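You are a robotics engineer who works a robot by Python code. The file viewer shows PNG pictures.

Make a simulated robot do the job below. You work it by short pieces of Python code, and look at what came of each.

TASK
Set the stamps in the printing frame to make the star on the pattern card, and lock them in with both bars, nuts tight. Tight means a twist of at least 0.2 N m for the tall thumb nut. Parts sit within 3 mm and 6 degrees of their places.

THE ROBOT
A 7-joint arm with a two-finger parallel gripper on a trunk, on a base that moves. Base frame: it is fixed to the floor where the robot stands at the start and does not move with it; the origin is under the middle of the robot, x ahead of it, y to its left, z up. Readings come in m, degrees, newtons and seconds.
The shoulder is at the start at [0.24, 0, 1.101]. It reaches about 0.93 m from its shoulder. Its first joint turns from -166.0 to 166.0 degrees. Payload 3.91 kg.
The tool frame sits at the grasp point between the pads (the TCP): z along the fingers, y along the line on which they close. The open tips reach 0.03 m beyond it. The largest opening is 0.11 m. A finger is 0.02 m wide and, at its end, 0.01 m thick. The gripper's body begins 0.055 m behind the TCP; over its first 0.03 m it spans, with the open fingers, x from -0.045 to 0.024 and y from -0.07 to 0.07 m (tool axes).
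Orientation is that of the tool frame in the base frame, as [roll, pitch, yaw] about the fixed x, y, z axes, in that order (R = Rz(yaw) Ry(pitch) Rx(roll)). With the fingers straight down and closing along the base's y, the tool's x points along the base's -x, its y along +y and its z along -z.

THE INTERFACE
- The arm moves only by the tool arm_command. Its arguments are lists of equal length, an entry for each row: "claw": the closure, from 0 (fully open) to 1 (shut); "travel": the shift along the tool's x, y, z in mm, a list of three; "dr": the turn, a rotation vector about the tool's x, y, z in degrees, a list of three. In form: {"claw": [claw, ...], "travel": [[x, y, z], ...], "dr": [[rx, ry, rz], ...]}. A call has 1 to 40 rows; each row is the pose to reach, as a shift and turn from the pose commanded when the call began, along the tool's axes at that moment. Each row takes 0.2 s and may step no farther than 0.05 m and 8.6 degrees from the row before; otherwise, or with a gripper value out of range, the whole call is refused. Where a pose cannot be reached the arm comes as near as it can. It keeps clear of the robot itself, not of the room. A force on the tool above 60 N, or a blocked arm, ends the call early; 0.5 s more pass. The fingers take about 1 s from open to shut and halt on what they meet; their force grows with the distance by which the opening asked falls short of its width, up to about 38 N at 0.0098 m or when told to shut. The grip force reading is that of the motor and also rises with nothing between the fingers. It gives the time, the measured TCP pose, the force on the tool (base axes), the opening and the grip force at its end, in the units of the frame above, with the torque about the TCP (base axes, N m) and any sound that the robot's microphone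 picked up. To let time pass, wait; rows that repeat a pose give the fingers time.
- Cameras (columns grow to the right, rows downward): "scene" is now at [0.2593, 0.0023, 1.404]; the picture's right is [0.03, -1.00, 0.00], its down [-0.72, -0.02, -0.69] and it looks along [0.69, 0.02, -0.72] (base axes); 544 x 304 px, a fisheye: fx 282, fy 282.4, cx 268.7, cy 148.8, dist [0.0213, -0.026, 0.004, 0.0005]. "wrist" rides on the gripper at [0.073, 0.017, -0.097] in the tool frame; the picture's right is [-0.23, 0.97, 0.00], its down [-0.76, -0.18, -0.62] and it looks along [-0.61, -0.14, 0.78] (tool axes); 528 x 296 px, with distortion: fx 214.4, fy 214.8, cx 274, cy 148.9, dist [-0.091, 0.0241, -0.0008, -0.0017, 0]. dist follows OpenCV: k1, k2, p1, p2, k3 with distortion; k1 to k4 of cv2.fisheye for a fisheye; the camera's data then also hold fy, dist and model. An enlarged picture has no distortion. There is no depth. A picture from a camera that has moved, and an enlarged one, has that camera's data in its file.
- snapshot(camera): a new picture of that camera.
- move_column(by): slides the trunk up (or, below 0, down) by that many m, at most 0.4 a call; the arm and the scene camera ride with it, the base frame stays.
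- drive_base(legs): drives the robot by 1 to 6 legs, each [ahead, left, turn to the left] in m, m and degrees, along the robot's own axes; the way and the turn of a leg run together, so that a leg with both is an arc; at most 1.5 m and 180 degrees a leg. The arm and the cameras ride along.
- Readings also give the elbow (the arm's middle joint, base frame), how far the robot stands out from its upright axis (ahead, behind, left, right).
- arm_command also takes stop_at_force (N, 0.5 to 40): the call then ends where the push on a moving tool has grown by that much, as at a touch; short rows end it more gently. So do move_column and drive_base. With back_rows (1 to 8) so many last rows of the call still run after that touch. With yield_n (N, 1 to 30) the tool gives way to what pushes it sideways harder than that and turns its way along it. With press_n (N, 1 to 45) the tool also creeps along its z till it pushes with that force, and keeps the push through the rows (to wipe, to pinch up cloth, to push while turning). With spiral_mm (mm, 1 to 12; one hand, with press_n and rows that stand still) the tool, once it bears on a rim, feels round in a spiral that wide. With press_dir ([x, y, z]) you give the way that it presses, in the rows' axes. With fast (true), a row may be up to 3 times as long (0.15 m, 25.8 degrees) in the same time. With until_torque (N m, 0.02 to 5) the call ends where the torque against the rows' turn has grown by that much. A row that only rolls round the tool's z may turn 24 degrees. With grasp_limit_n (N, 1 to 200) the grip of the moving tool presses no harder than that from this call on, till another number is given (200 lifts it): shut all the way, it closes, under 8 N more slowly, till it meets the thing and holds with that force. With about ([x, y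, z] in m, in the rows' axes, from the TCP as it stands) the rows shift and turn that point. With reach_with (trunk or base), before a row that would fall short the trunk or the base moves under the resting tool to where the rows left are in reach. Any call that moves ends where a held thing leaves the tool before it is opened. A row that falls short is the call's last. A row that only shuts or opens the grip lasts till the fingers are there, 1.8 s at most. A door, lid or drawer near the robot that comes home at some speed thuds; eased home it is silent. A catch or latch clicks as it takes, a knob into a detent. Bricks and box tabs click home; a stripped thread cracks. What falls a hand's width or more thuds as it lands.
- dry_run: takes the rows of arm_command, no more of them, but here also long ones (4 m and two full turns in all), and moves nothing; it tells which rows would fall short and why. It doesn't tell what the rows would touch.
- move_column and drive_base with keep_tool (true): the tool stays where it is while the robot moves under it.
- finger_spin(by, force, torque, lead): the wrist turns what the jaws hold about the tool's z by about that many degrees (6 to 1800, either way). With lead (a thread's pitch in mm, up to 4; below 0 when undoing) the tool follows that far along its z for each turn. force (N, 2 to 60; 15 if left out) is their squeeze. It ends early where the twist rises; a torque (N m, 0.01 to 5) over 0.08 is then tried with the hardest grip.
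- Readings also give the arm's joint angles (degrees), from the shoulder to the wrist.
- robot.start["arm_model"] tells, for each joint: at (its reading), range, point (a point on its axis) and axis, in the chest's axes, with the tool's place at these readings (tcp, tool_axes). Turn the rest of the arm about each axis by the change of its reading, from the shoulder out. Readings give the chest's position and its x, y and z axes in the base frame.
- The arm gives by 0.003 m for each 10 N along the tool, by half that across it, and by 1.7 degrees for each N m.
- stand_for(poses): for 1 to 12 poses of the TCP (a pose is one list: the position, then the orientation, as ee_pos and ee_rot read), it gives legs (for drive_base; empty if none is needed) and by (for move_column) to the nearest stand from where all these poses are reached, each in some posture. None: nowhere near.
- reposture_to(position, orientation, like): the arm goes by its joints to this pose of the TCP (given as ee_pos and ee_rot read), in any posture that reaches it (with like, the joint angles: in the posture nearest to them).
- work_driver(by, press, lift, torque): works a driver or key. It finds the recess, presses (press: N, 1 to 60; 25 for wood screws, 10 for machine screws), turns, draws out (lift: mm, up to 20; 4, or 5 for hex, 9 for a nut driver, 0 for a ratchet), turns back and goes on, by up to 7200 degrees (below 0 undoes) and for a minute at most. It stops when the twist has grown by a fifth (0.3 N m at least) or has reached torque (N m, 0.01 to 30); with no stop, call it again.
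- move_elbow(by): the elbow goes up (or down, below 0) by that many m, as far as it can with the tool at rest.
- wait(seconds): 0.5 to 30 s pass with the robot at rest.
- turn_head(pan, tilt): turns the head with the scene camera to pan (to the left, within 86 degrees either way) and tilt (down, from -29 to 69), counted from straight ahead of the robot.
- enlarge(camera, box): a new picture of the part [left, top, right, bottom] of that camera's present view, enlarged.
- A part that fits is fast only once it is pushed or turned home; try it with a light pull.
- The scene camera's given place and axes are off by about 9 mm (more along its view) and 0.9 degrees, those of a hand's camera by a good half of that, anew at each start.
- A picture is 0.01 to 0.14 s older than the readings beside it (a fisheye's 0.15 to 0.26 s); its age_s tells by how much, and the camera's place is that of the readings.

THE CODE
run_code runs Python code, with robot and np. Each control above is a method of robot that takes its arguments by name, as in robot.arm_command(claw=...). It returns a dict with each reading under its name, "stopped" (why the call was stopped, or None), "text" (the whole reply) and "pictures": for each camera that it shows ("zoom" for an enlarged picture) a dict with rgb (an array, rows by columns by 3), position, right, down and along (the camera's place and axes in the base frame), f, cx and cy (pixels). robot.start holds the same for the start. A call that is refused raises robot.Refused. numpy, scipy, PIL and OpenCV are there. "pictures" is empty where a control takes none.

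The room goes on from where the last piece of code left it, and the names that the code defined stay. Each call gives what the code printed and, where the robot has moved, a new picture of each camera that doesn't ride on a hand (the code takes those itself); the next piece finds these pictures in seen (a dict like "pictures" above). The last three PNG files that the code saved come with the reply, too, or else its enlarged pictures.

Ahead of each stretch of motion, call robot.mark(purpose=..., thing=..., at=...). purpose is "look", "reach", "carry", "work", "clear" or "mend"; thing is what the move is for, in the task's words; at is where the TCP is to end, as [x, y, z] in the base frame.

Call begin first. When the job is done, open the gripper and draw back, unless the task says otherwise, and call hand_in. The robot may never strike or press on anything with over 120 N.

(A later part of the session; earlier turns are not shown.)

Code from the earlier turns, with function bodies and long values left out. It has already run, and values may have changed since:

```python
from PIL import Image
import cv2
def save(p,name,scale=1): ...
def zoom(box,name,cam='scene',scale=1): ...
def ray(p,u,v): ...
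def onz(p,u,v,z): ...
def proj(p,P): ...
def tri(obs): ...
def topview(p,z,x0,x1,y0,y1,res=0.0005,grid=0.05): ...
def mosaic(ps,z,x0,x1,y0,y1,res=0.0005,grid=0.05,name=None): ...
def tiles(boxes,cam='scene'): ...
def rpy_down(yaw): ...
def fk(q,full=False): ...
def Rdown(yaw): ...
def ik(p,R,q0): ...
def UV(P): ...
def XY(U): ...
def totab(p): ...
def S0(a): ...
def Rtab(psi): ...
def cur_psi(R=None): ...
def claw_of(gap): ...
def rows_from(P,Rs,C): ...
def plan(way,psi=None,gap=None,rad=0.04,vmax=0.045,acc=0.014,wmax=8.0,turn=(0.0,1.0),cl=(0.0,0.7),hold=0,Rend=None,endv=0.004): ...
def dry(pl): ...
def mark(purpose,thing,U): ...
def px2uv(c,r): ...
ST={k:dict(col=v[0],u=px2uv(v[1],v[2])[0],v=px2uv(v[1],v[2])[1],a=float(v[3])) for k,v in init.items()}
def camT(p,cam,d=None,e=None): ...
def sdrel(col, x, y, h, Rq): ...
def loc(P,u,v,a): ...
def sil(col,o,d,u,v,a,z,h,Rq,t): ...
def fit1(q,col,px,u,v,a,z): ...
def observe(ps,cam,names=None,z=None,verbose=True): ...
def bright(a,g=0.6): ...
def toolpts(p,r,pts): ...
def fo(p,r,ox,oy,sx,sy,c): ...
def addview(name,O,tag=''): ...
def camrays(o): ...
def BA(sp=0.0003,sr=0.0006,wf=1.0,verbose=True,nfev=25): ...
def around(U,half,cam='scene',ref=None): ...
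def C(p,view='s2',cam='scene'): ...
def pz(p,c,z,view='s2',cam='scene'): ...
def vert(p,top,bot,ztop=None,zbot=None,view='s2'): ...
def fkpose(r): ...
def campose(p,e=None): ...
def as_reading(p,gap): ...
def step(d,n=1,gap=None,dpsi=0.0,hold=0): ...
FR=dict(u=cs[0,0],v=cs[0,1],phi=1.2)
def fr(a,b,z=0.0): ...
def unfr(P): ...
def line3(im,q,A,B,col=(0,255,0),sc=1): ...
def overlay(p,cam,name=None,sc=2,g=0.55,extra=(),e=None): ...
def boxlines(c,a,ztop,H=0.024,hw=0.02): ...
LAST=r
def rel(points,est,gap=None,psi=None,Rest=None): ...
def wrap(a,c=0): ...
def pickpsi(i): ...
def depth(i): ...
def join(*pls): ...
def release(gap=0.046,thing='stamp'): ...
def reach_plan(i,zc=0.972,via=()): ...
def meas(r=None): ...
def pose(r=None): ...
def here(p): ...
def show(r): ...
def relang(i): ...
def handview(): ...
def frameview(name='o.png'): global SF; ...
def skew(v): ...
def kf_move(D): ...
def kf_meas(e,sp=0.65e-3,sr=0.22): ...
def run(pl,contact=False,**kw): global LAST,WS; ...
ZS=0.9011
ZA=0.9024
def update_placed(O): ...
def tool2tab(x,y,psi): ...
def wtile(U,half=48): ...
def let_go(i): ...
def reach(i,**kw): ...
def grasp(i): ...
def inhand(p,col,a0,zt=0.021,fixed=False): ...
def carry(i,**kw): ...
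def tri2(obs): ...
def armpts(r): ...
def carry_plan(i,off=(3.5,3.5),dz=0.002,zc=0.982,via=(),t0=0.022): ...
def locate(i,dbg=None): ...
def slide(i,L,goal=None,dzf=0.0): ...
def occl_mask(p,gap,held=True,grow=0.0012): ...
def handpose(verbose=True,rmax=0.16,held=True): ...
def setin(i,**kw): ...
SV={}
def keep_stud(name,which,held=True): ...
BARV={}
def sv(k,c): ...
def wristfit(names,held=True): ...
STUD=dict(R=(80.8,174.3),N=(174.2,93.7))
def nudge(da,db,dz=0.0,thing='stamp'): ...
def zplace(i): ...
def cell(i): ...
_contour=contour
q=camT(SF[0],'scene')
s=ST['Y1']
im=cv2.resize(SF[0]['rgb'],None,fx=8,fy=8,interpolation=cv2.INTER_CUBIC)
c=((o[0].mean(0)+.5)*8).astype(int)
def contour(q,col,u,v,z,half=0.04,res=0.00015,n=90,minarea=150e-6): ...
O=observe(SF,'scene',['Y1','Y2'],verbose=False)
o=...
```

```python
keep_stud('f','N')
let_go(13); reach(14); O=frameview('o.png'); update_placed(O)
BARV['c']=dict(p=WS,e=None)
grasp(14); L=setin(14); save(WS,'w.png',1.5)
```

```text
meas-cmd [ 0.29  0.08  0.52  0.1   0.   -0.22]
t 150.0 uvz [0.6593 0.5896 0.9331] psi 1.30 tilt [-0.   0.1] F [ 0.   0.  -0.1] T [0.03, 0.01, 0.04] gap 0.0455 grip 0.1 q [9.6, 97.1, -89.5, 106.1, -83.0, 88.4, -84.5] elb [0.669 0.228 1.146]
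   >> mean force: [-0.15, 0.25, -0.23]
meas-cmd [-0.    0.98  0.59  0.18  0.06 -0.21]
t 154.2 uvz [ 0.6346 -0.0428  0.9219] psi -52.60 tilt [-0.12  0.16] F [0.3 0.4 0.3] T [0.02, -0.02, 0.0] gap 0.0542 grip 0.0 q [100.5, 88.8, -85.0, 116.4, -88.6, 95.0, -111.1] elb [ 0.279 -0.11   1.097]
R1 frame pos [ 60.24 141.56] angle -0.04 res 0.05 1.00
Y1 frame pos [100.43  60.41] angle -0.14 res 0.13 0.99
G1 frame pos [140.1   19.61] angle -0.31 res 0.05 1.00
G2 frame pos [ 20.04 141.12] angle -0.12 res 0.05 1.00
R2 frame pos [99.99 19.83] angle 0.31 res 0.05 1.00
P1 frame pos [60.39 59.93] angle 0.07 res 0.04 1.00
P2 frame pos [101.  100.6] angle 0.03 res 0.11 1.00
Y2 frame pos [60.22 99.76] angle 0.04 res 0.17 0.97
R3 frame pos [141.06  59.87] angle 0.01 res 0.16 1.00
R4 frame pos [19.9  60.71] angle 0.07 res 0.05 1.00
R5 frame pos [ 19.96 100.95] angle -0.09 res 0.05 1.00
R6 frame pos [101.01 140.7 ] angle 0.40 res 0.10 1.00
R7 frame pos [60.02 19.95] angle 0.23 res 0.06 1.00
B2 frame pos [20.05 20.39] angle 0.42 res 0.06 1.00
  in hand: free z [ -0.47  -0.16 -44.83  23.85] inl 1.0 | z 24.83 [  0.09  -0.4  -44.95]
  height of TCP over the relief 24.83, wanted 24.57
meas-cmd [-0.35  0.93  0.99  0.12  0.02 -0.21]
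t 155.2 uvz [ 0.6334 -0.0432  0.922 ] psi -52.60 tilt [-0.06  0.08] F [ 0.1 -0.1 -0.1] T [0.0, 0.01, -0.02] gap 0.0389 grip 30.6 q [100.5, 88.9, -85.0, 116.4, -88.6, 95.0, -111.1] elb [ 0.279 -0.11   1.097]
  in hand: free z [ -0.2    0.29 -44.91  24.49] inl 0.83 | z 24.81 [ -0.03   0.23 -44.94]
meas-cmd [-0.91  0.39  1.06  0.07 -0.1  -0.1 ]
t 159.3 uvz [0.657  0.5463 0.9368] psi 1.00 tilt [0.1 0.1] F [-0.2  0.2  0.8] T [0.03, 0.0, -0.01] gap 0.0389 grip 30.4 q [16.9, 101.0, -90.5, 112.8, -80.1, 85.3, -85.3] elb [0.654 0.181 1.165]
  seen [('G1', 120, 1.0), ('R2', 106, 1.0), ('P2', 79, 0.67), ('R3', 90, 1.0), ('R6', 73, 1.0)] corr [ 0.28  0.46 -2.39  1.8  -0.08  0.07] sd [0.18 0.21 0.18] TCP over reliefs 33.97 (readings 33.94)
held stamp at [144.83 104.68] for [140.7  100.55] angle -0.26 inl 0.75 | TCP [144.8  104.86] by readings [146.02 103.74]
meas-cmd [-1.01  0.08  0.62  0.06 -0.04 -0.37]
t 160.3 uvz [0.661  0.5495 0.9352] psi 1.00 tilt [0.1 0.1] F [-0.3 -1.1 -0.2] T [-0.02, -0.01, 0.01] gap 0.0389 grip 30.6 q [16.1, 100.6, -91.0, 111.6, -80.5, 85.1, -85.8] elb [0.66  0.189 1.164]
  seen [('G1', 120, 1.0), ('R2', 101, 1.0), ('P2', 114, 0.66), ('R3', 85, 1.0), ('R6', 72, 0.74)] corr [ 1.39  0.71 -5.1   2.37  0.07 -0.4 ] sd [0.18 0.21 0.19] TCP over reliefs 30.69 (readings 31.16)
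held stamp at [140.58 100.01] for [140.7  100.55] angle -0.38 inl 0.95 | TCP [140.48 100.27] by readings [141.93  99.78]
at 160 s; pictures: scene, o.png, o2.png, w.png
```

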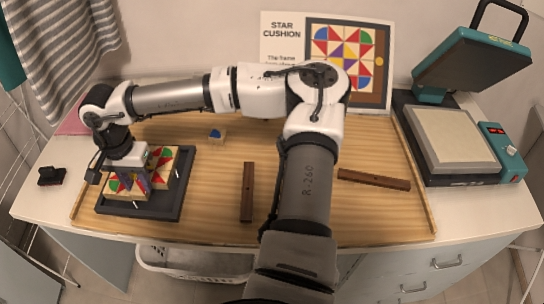

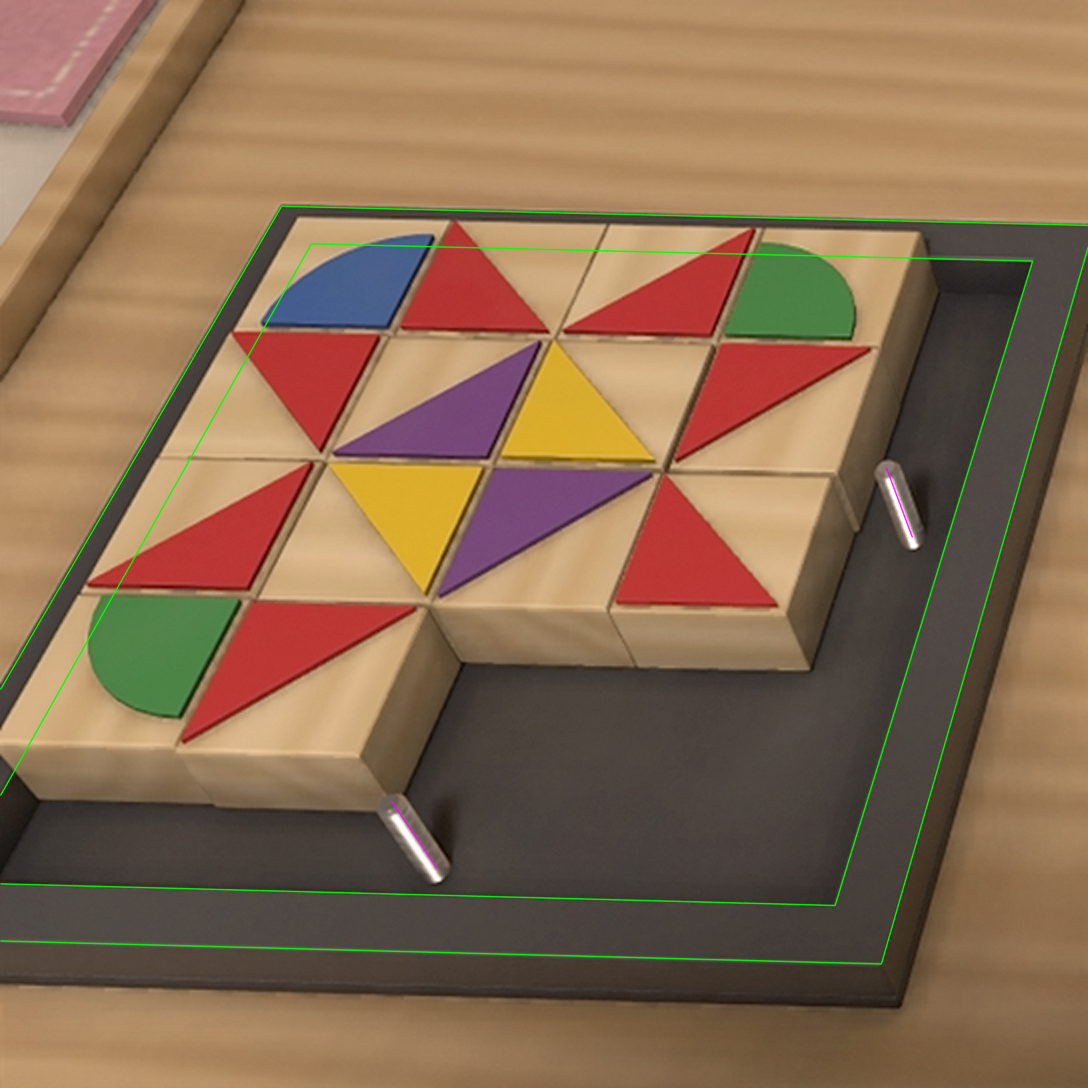

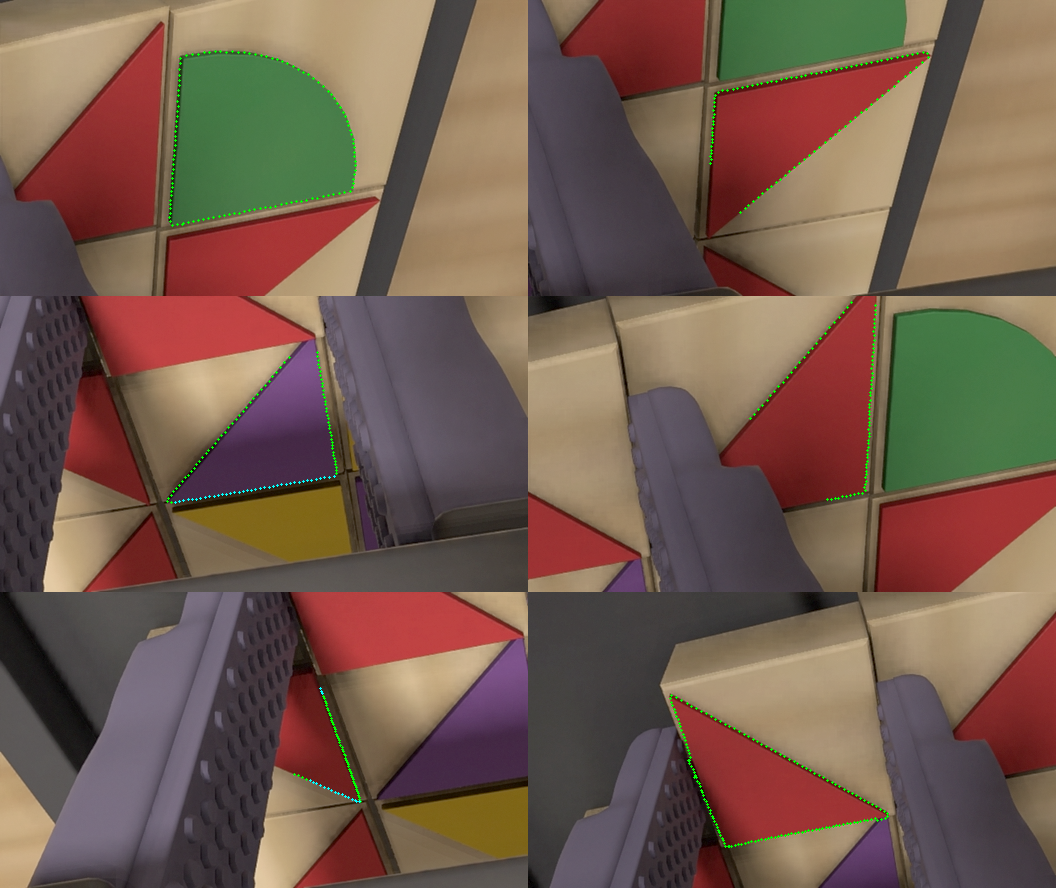

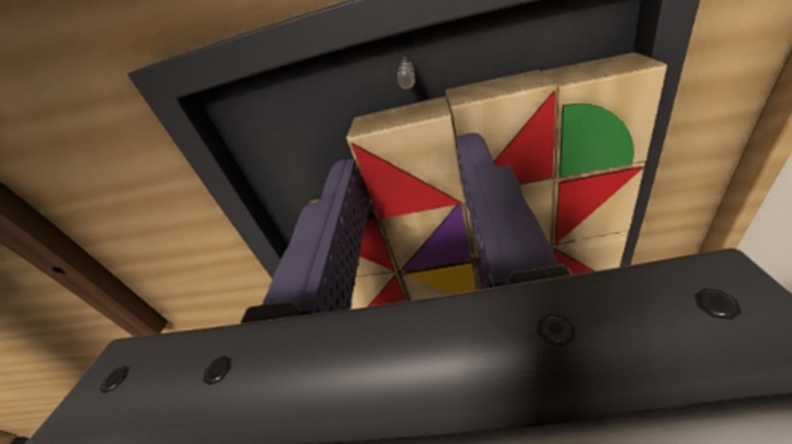

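```python
keep_stud('g','N')
let_go(14); reach(15); O=frameview('o.png'); update_placed(O)
grasp(15); L=setin(15); save(WS,'w.png',1.5)
```

```text
meas-cmd [-0.27 -0.17  1.16 -0.01 -0.01 -0.01]
t 161.1 uvz [0.661  0.5494 0.9351] psi 1.40 tilt [ 0. -0.] F [-0.3 -0.3  0.1] T [0.03, 0.01, -0.02] gap 0.0459 grip 0.1 q [16.1, 100.6, -91.0, 111.6, -80.5, 85.1, -86.1] elb [0.659 0.188 1.161]
   >> mean force: [-0.21, 0.01, -0.46]
meas-cmd [ 0.1  -0.49 -0.38 -0.21 -0.32  0.12]
t 163.7 uvz [0.8596 0.397  0.9211] psi -9.10 tilt [ 0.26 -0.24] F [-0.1 -0.6 -0.4] T [0.02, -0.01, 0.03] gap 0.0538 grip 0.1 q [29.1, 97.1, -93.1, 87.5, -83.1, 87.3, -112.5] elb [0.637 0.11  1.14 ]
R1 frame pos [ 60.2 141.5] angle 0.04 res 0.04 1.00
Y1 frame pos [100.44  59.96] angle -0.37 res 0.12 0.99
G1 frame pos [140.11  19.53] angle -0.23 res 0.05 1.00
G2 frame pos [ 20.01 141.04] angle -0.15 res 0.04 1.00
R2 frame pos [99.98 19.71] angle 0.20 res 0.05 1.00
P1 frame pos [60.36 59.81] angle 0.17 res 0.04 1.00
P2 frame pos [100.16 100.33] angle 0.03 res 0.12 1.00
Y2 frame pos [60.11 99.71] angle 0.15 res 0.19 0.98
R3 frame pos [141.07  59.8 ] angle -0.06 res 0.16 1.00
R4 frame pos [19.88 60.62] angle 0.04 res 0.05 1.00
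R5 frame pos [ 19.88 100.85] angle 0.00 res 0.06 1.00
R6 frame pos [100.35 140.59] angle -0.73 res 0.08 1.00
R7 frame pos [60.01 19.86] angle 0.22 res 0.06 1.00
B2 frame pos [20.01 20.3 ] angle 0.22 res 0.07 1.00
R8 frame pos [140.19 100.08] angle 0.15 res 0.07 1.00
  in hand: free z [ -0.46   1.98 135.23  24.1 ] inl 1.0 | z 24.22 [ -0.39   1.97 135.23]
  height of TCP over the relief 24.22, wanted 24.57
meas-cmd [ 0.56  0.32 -0.36 -0.26 -0.26  0.09]
t 164.6 uvz [0.8603 0.3996 0.9214] psi -9.10 tilt [ 0.26 -0.24] F [-0.8 -0.4 -0.9] T [0.0, -0.01, 0.0] gap 0.0389 grip 30.2 q [28.8, 97.1, -93.1, 87.3, -83.1, 87.3, -112.4] elb [0.64  0.112 1.14 ]
  in hand: free z [ -0.19  -0.01 135.26  24.02] inl 1.0 | z 24.51 [  0.06  -0.06 135.25]
meas-cmd [ 0.38  0.07  0.82  0.14 -0.03 -0.16]
t 167.8 uvz [0.6597 0.506  0.9363] psi -89.30 tilt [-0.   0.1] F [ 0.4  0.2 -0.3] T [0.0, -0.02, 0.0] gap 0.0389 grip 29.9 q [23.3, 104.9, -92.8, 117.4, -78.0, 80.6, 2.3] elb [0.647 0.149 1.19 ]
  seen [('R1', 120, 1.0), ('G2', 120, 0.93), ('R6', 93, 1.0), ('R8', 75, 1.0)] corr [ 0.06 -0.51 -2.32  0.56  0.74  0.15] sd [0.17 0.17 0.18] TCP over reliefs 33.93 (readings 33.79)
held stamp at [142.99 144.54] for [140.7 140.7] angle 0.15 inl 1.00 | TCP [143.11 144.5 ] by readings [144.11 144.1 ]
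meas-cmd [-0.38  0.22  0.94  0.09 -0.05 -0.04]
t 168.7 uvz [0.662  0.5089 0.9337] psi -89.30 tilt [-0.   0.1] F [ 0.1  0.  -0.3] T [0.01, 0.04, 0.01] gap 0.0389 grip 30.5 q [22.5, 104.7, -93.3, 116.6, -78.2, 80.5, 2.2] elb [0.646 0.151 1.188]
  seen [('R1', 120, 0.97), ('G2', 120, 0.98), ('P2', 120, 1.0), ('R5', 120, 0.78), ('R6', 79, 1.0), ('R8', 74, 1.0)] corr [ 0.32 -0.2  -1.03  1.8  -0.19  0.09] sd [0.14 0.16 0.18] TCP over reliefs 31.37 (readings 31.31)
held stamp at [140.61 140.39] for [140.7 140.7] angle 0.16 inl 1.00 | TCP [140.72 140.29] by readings [142.06 140.22]
at 169 s; pictures: scene, o.png, o2.png, w.png
```

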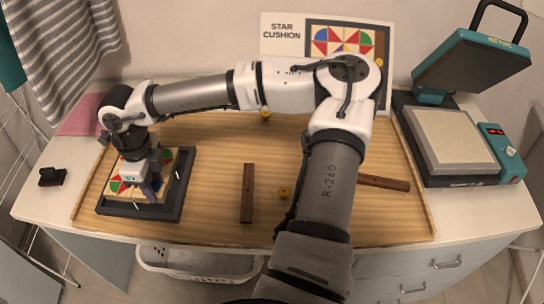

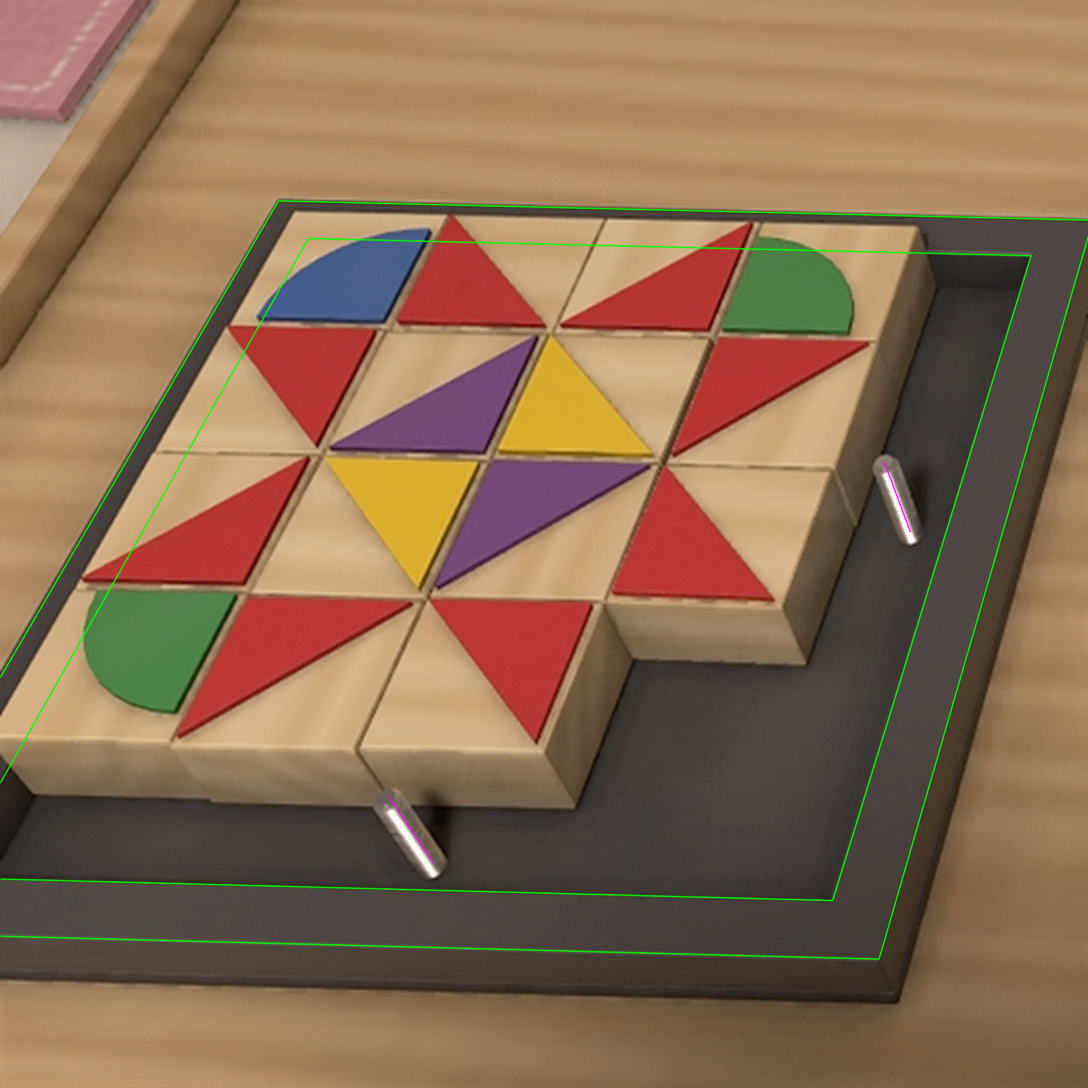

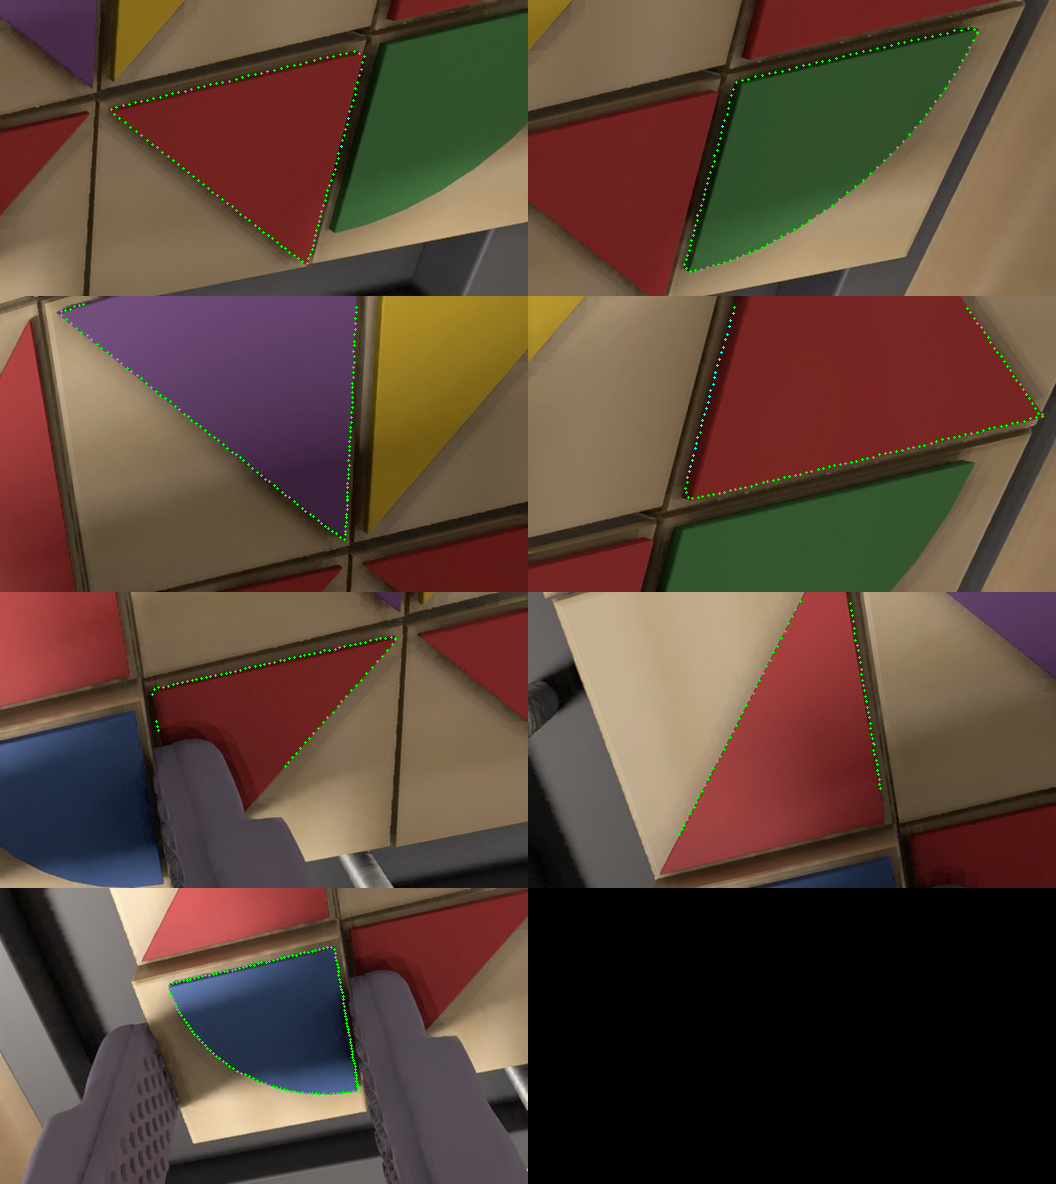

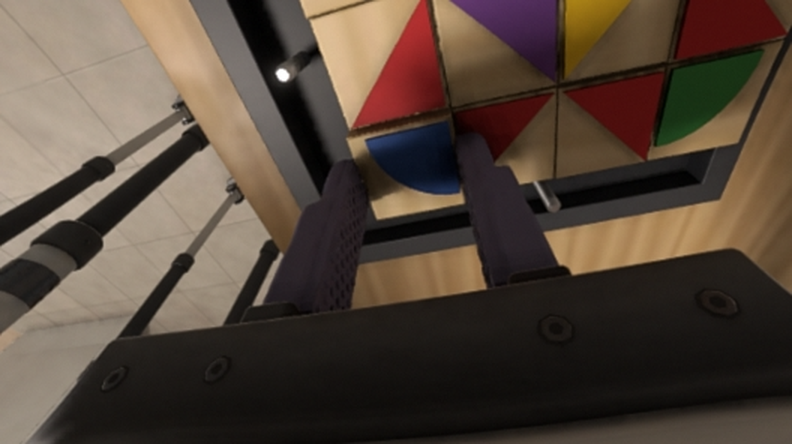

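```python
keep_stud('h','N'); keep_stud('i','R')
let_go(15)
def goto_plan(tgt,psi,gap=None,zc=0.972,via=(),t0=0.014,t1=0.024,r0=0.036,r1=0.034,top=None):
    p0,_=pose(); tgt=np.array(tgt,float); L=np.hypot(*(tgt-p0)[:2])+2*zc-p0[2]-tgt[2]-0.025
    return plan([[p0[0],p0[1],zc]]+[list(v) for v in via]+[[tgt[0],tgt[1],zc],tgt],psi=psi,gap=gap,rad=[r0]+[0.2]*len(via)+[r1],turn=(t0/L,1-t1/L),cl=(0.15,0.6),hold=1,endv=0.003)
def go(pl,purpose,thing,**kw):
    t=robot.dry_run(**rows_from(pl['P'],pl['Rs'],pl['C']))['text']; assert t.startswith('every row is in reach'),t
    mark(purpose,thing,pl['P'][-1]); return run(pl,**kw)
ZB=0.8863
go(goto_plan([0.694,0.303,ZB-0.0045+0.03],2.5,gap=0.040),'reach','short bar')
O=frameview('o.png'); update_placed(O); save(WS,'w.png',2); save(handview(),'o2.png',2)
```

```text
meas-cmd [-0.38  0.22  0.89  0.09 -0.06 -0.04]
t 169.5 uvz [0.662  0.5089 0.9337] psi -89.30 tilt [-0.   0.1] F [-0.4  1.  -0.5] T [-0.02, 0.0, -0.01] gap 0.046 grip 0.0 q [22.5, 104.7, -93.3, 116.6, -78.2, 80.5, 2.2] elb [0.646 0.151 1.188]
   >> mean force: [-0.08, 0.29, -0.3]
meas-cmd [-1.92  0.27  0.04  0.02  0.09 -0.01]
t 173.0 uvz [0.6923 0.3034 0.9116] psi 2.40 tilt [-0.1 -0. ] F [ 0.8 -0.1  0.1] T [0.05, 0.03, 0.0] gap 0.0402 grip 0.0 q [55.8, 92.9, -88.8, 126.4, -86.9, 89.3, -111.4] elb [ 0.545 -0.024  1.119]
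R1 frame pos [ 60.18 141.55] angle 0.10 res 0.05 1.00
Y1 frame pos [100.4   60.03] angle -0.55 res 0.10 0.99
B1 frame pos [140.72 140.37] angle -0.08 res 0.05 1.00
G1 frame pos [140.07  19.58] angle -0.27 res 0.04 1.00
G2 frame pos [ 19.98 141.08] angle -0.17 res 0.04 1.00
R2 frame pos [99.9 19.8] angle 0.18 res 0.05 1.00
P1 frame pos [60.32 59.87] angle 0.10 res 0.04 1.00
P2 frame pos [100.12 100.37] angle 0.09 res 0.13 1.00
Y2 frame pos [60.04 99.76] angle -0.03 res 0.19 0.97
R3 frame pos [140.99  59.85] angle -0.05 res 0.14 1.00
R4 frame pos [19.82 60.68] angle 0.01 res 0.06 1.00
R5 frame pos [ 19.86 100.91] angle -0.02 res 0.05 1.00
R6 frame pos [100.25 140.63] angle -0.68 res 0.08 1.00
R7 frame pos [59.9  19.85] angle 0.23 res 0.05 1.00
B2 frame pos [19.95 20.36] angle 0.28 res 0.07 1.00
R8 frame pos [140.08 100.01] angle -0.09 res 0.10 1.00
at 173 s; pictures: scene, o.png, w.png, o2.png
```

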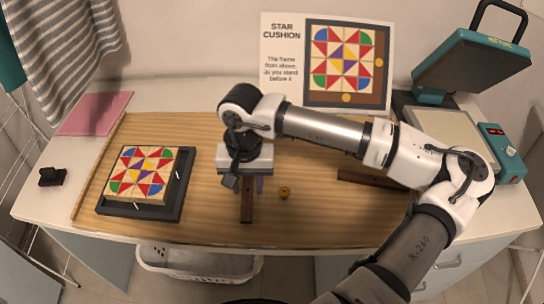

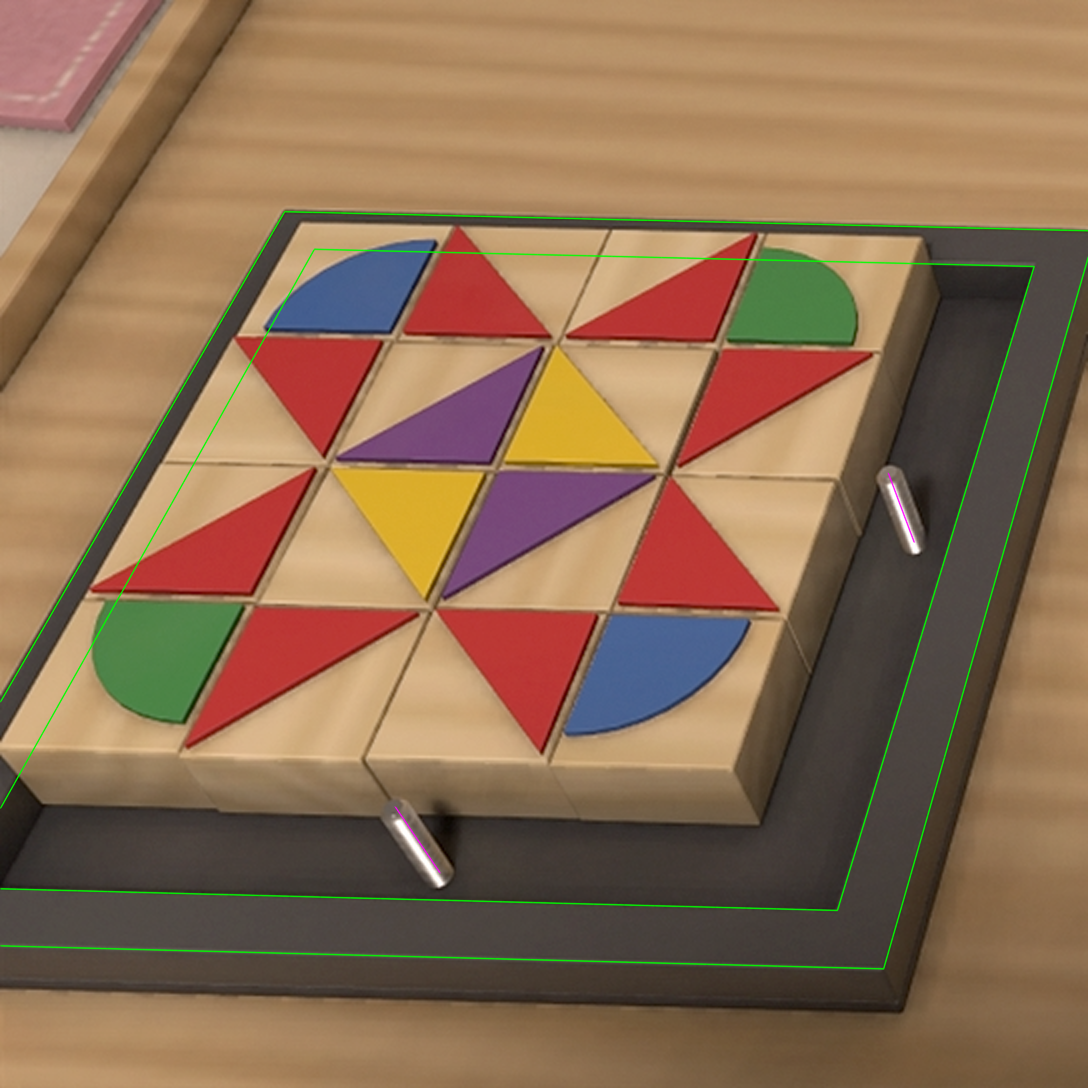

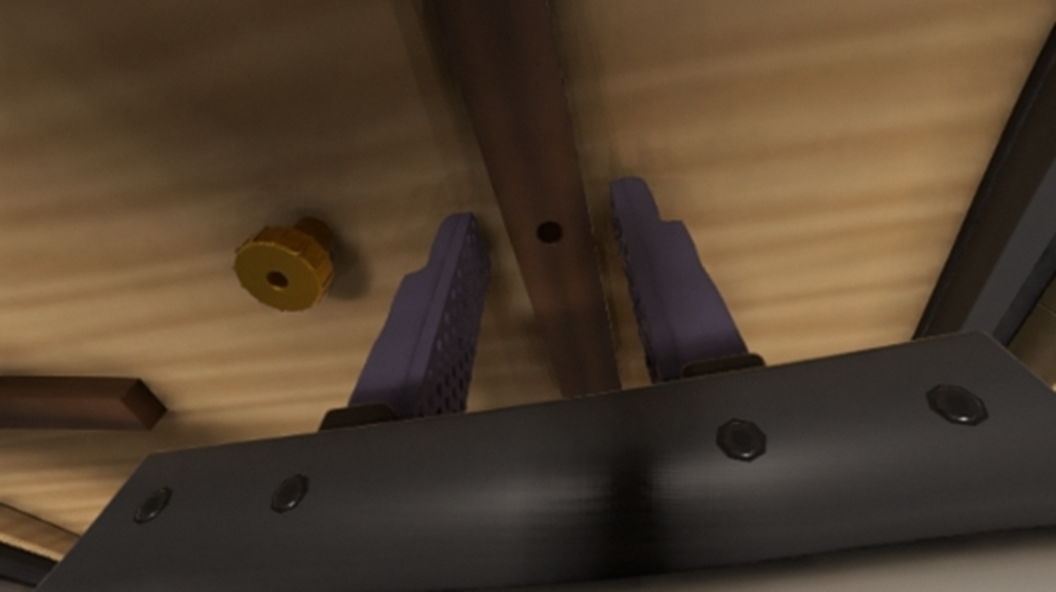

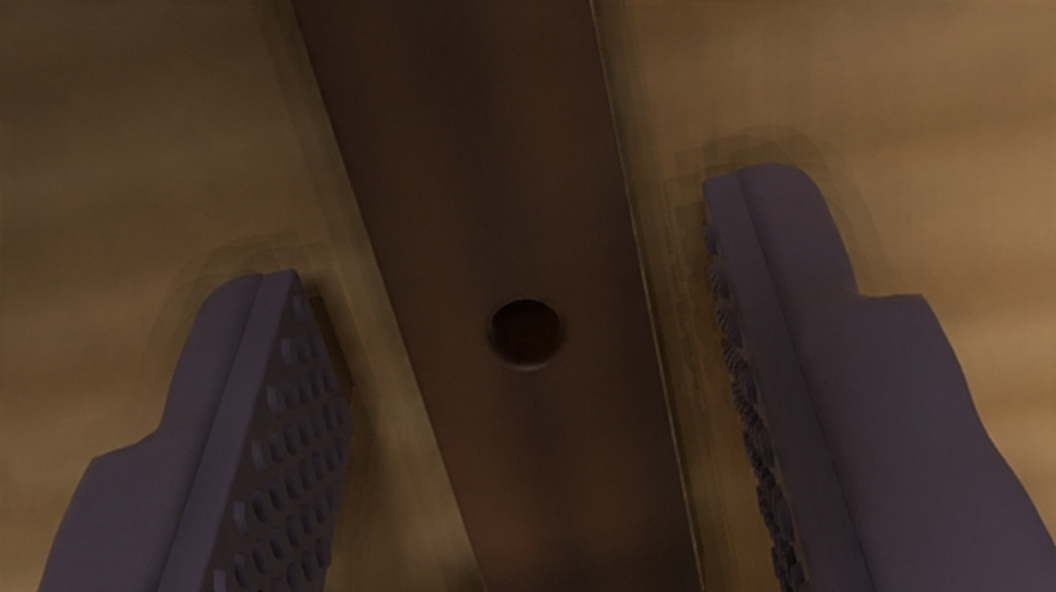

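```python
def virt(p):
    P,R=campose(p); q=camT(p,'wrist'); A=Rtab(0)@R.T
    return dict(q,position=A@(q['position']-P),right=A@q['right'],down=A@q['down'],along=A@q['along'])
def bar_inhand(zt,name=None):
    ps=tiles([(200,0,320,68),(225,55,325,112),(228,92,328,148),(245,140,345,200)],'wrist'); res=0.0001
    raw=mosaic([virt(p) for p in (ps[0],ps[3],ps[1],ps[2])],-zt,-0.06,0.07,-0.025,0.025,res=res,grid=None)
    f=cv2.GaussianBlur(raw.astype(np.float32),(0,0),1.5); lg=np.log(f+6); gx=np.linalg.norm(np.gradient(lg,axis=1),axis=2); gx[cv2.erode((raw.sum(2)>0).astype(np.uint8),np.ones((15,15)))==0]=0
    H,W=gx.shape; rows=np.arange(H); us=0.07-rows*res; out=[]
    use=(np.abs(us)<0.055)&((us<-0.016)|(us>0.035)|(LAST['finger_gap']>0.035))
    for v0 in (0.0125,-0.0125):
        best=(0,)
        for sl in np.radians(np.arange(-2,2.01,0.05)):
            vs=np.arange(v0-0.0035,v0+0.0035,0.00005); cols=(0.025-(vs[:,None]+sl*us[use][None]))/res
            sc=np.minimum(cv2.remap(gx,cols.astype(np.float32),np.broadcast_to(rows[use],cols.shape).astype(np.float32),cv2.INTER_LINEAR),0.15).mean(1); j=sc.argmax()
            if sc[j]>best[0]: best=(sc[j],vs[j],sl)
        out.append(best)
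    # hole: ring of strongest inward darkening
    g=lg.mean(2); th=np.linspace(0,2*np.pi,48,endpoint=False); best=(-1,)
    for rr in np.arange(0.0032,0.0043,0.0001):
        k=np.zeros((121,121),np.float32)
        for t in th:
            for d,w in ((3,1),(-3,-1)): k[int(round(60+(rr/res+d)*np.sin(t))),int(round(60+(rr/res+d)*np.cos(t)))]+=w
        s=cv2.filter2D(g,-1,k)[640:760,190:310]; j=np.unravel_index(s.argmax(),s.shape)
        if s[j]>best[0]: best=(s[j],0.07-(j[0]+640)*res,0.025-(j[1]+190)*res,rr)
    im=bright(raw,0.5)
    for _,v,sl in out: cv2.line(im,(int((0.025-v-sl*0.07)/res),0),(int((0.025-v+sl*0.06)/res),H),(0,255,0),1)
    cv2.circle(im,(int((0.025-best[2])/res),int((0.07-best[1])/res)),int(best[3]/res),(0,255,0),1)
    if name: Image.fromarray(np.rot90(im,-1)).save(name)
    print('edges %.2f %.2f mm, width %.2f, slopes %.2f %.2f deg; hole du %.2f dv %.2f r %.2f'%(out[0][1]*1e3,out[1][1]*1e3,(out[0][1]-out[1][1])*1e3,np.degrees(out[0][2]),np.degrees(out[1][2]),best[1]*1e3,best[2]*1e3,best[3]*1e3))
    return np.array([best[1],best[2],np.degrees(out[0][2]+out[1][2])/2])
zt=0.5*(here(WS)[0][2]+pose()[0][2])-ZB; print(zt)
bh=bar_inhand(zt,'o.png')
NUTV=dict(a=tiles([(100,90,190,165)],'wrist')[0])
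```

```text
0.02552350907484091
edges 13.50 -11.45 mm, width 24.95, slopes 0.10 -0.10 deg; hole du 0.40 dv 1.00 r 3.70
at 173 s; pictures: o.png
```

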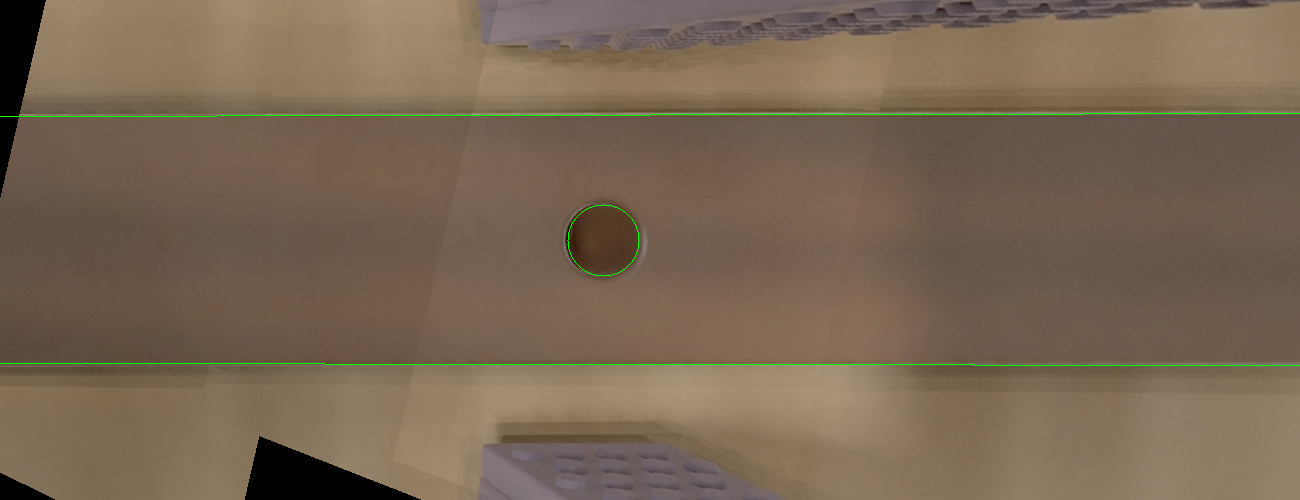

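```python
d=tool2tab(bh[0]+0.00025,bh[1],cur_psi()); mark('reach','short bar',pose()[0]+d)
r=run(step(d,gap=0.014,hold=1),contact=True); assert 0.021<r['finger_gap']<0.027
ZT_BAR=0.7*zt+0.3*(here(WS)[0][2]-ZB); bh=bar_inhand(ZT_BAR)
def carry_to(tgt,psi,zc,t0=0.025,t1=0.03,via=(),r0=0.04,r1=0.03):
    p0,_=pose(); tgt=np.array(tgt,float); L=np.hypot(*(tgt-p0)[:2])+2*zc-p0[2]-tgt[2]-0.025
    return plan([[p0[0],p0[1],zc]]+[list(v) for v in via]+[[tgt[0],tgt[1],zc],tgt],psi=psi,rad=[r0]+[0.2]*len(via)+[r1],turn=(t0/L,1-t1/L),hold=1,endv=0.003)
zh=ZA+0.0017+0.003+0.014+ZT_BAR
tgt=fr(80.8+1.3,174.3,zh)-tool2tab(bh[0]+0.00025,bh[1],1.2)
go(carry_to(tgt,1.2-bh[2],0.98),'carry','short bar'); save(WS,'w.png',2); bh=bar_inhand(ZT_BAR,'o.png')
```

```text
meas-cmd [-0.74 -0.46  0.55  0.06  0.01 -0.09]
t 173.9 uvz [0.693  0.3033 0.9124] psi 2.40 tilt [ 0. -0.] F [-0.6 -0.2  0.7] T [-0.06, -0.01, 0.03] gap 0.0248 grip 37.9 q [55.7, 93.2, -88.0, 126.3, -86.2, 89.7, -111.4] elb [ 0.544 -0.024  1.116]
edges 12.25 -12.20 mm, width 24.45, slopes -1.00 -0.15 deg; hole du -0.60 dv 0.40 r 3.70
meas-cmd [-0.09  1.27 -0.57 -0.08  0.08  0.15]
t 176.2 uvz [0.7225 0.4764 0.9463] psi 1.90 tilt [-0.1 -0.1] F [ 0.7  0.6 -0.7] T [0.01, 0.04, 0.02] gap 0.0248 grip 38.1 q [26.7, 98.2, -87.5, 109.2, -81.4, 89.6, -99.0] elb [0.645 0.124 1.147]
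edges 11.30 -12.25 mm, width 23.55, slopes -1.30 -0.05 deg; hole du -0.60 dv 0.30 r 3.80
at 176 s; pictures: scene, w.png, o.png
```

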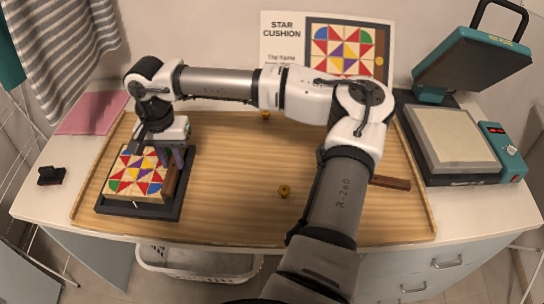

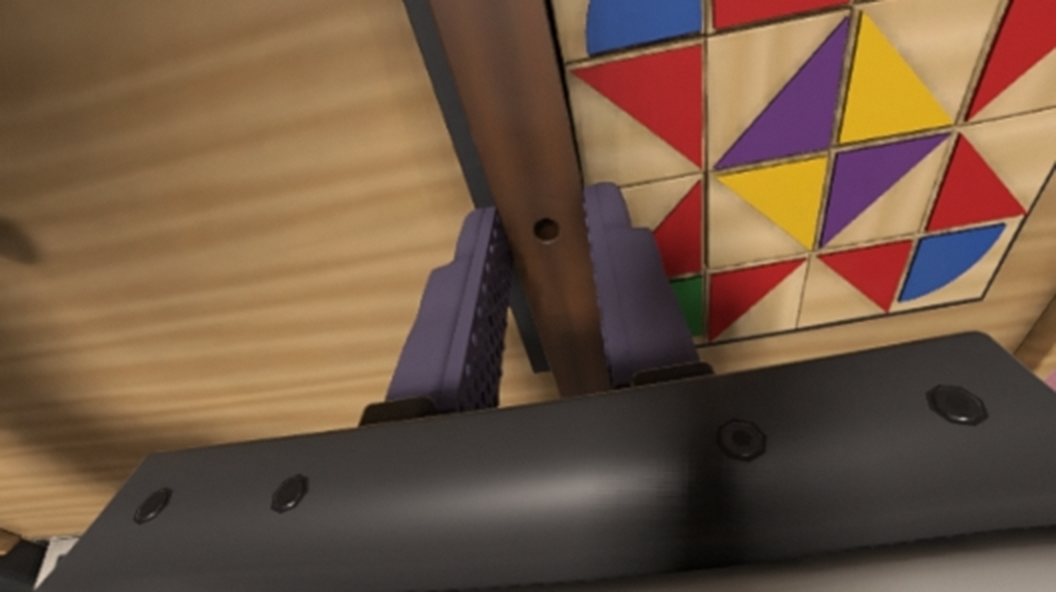

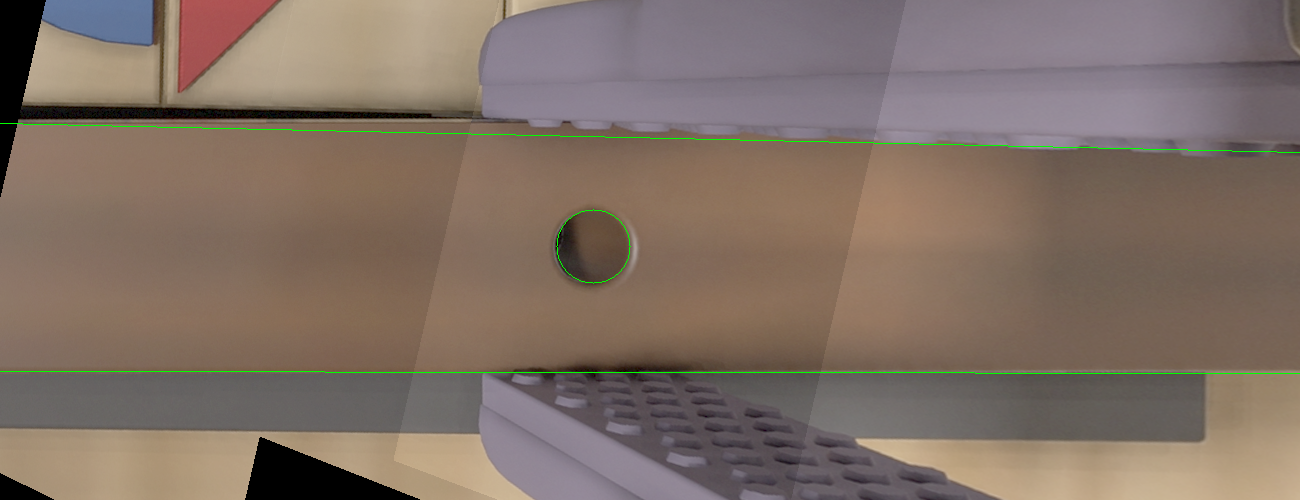

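```python
def bar_locate(bh,which):
    e,P,R,_,n=handpose(held=False)
    hole=P+R@np.array([-bh[0],bh[1],ZT_BAR+0.012]); ang=wrap(cur_psi(R)+bh[2]-FR['phi']+45,0)%90-45
    print('hole at',unfr(hole).round(2),'stud',STUD[which],'angle %.2f'%ang,'tilt',np.degrees(R[:2,2]).round(2),'TCP over reliefs %.2f'%((P[2]-ZS)*1e3))
    return unfr(hole),ang,P[2]-ZS,R
bh=np.array([-0.00042,0.00028,0.03]); BL=bar_locate(bh,'R')
ims=[cv2.resize(bright(SV[k]['p']['rgb'],0.6),None,fx=1.5,fy=1.5,interpolation=cv2.INTER_CUBIC) for k in 'efghi']; ims.append(np.zeros_like(ims[0]))
Image.fromarray(np.vstack([np.hstack(ims[j:j+2]) for j in (0,2,4)])).save('o.png')
```

```text
seen [('R1', 80, 1.0), ('Y1', 120, 1.0), ('P1', 120, 1.0), ('P2', 120, 1.0), ('Y2', 120, 0.94), ('R4', 112, 0.81), ('R5', 99, 0.98), ('R6', 120, 1.0), ('R7', 120, 1.0)] corr [ 0.75 -0.34 -3.76  1.2  -0.8   0.01] sd [0.15 0.14 0.2 ] TCP over reliefs 44.08 (readings 44.05)
hole at [ 80.76 173.82] stud (80.8, 174.3) angle 0.56 tilt [-0.04 -0.01] TCP over reliefs 44.08
at 176 s; pictures: o.png
```

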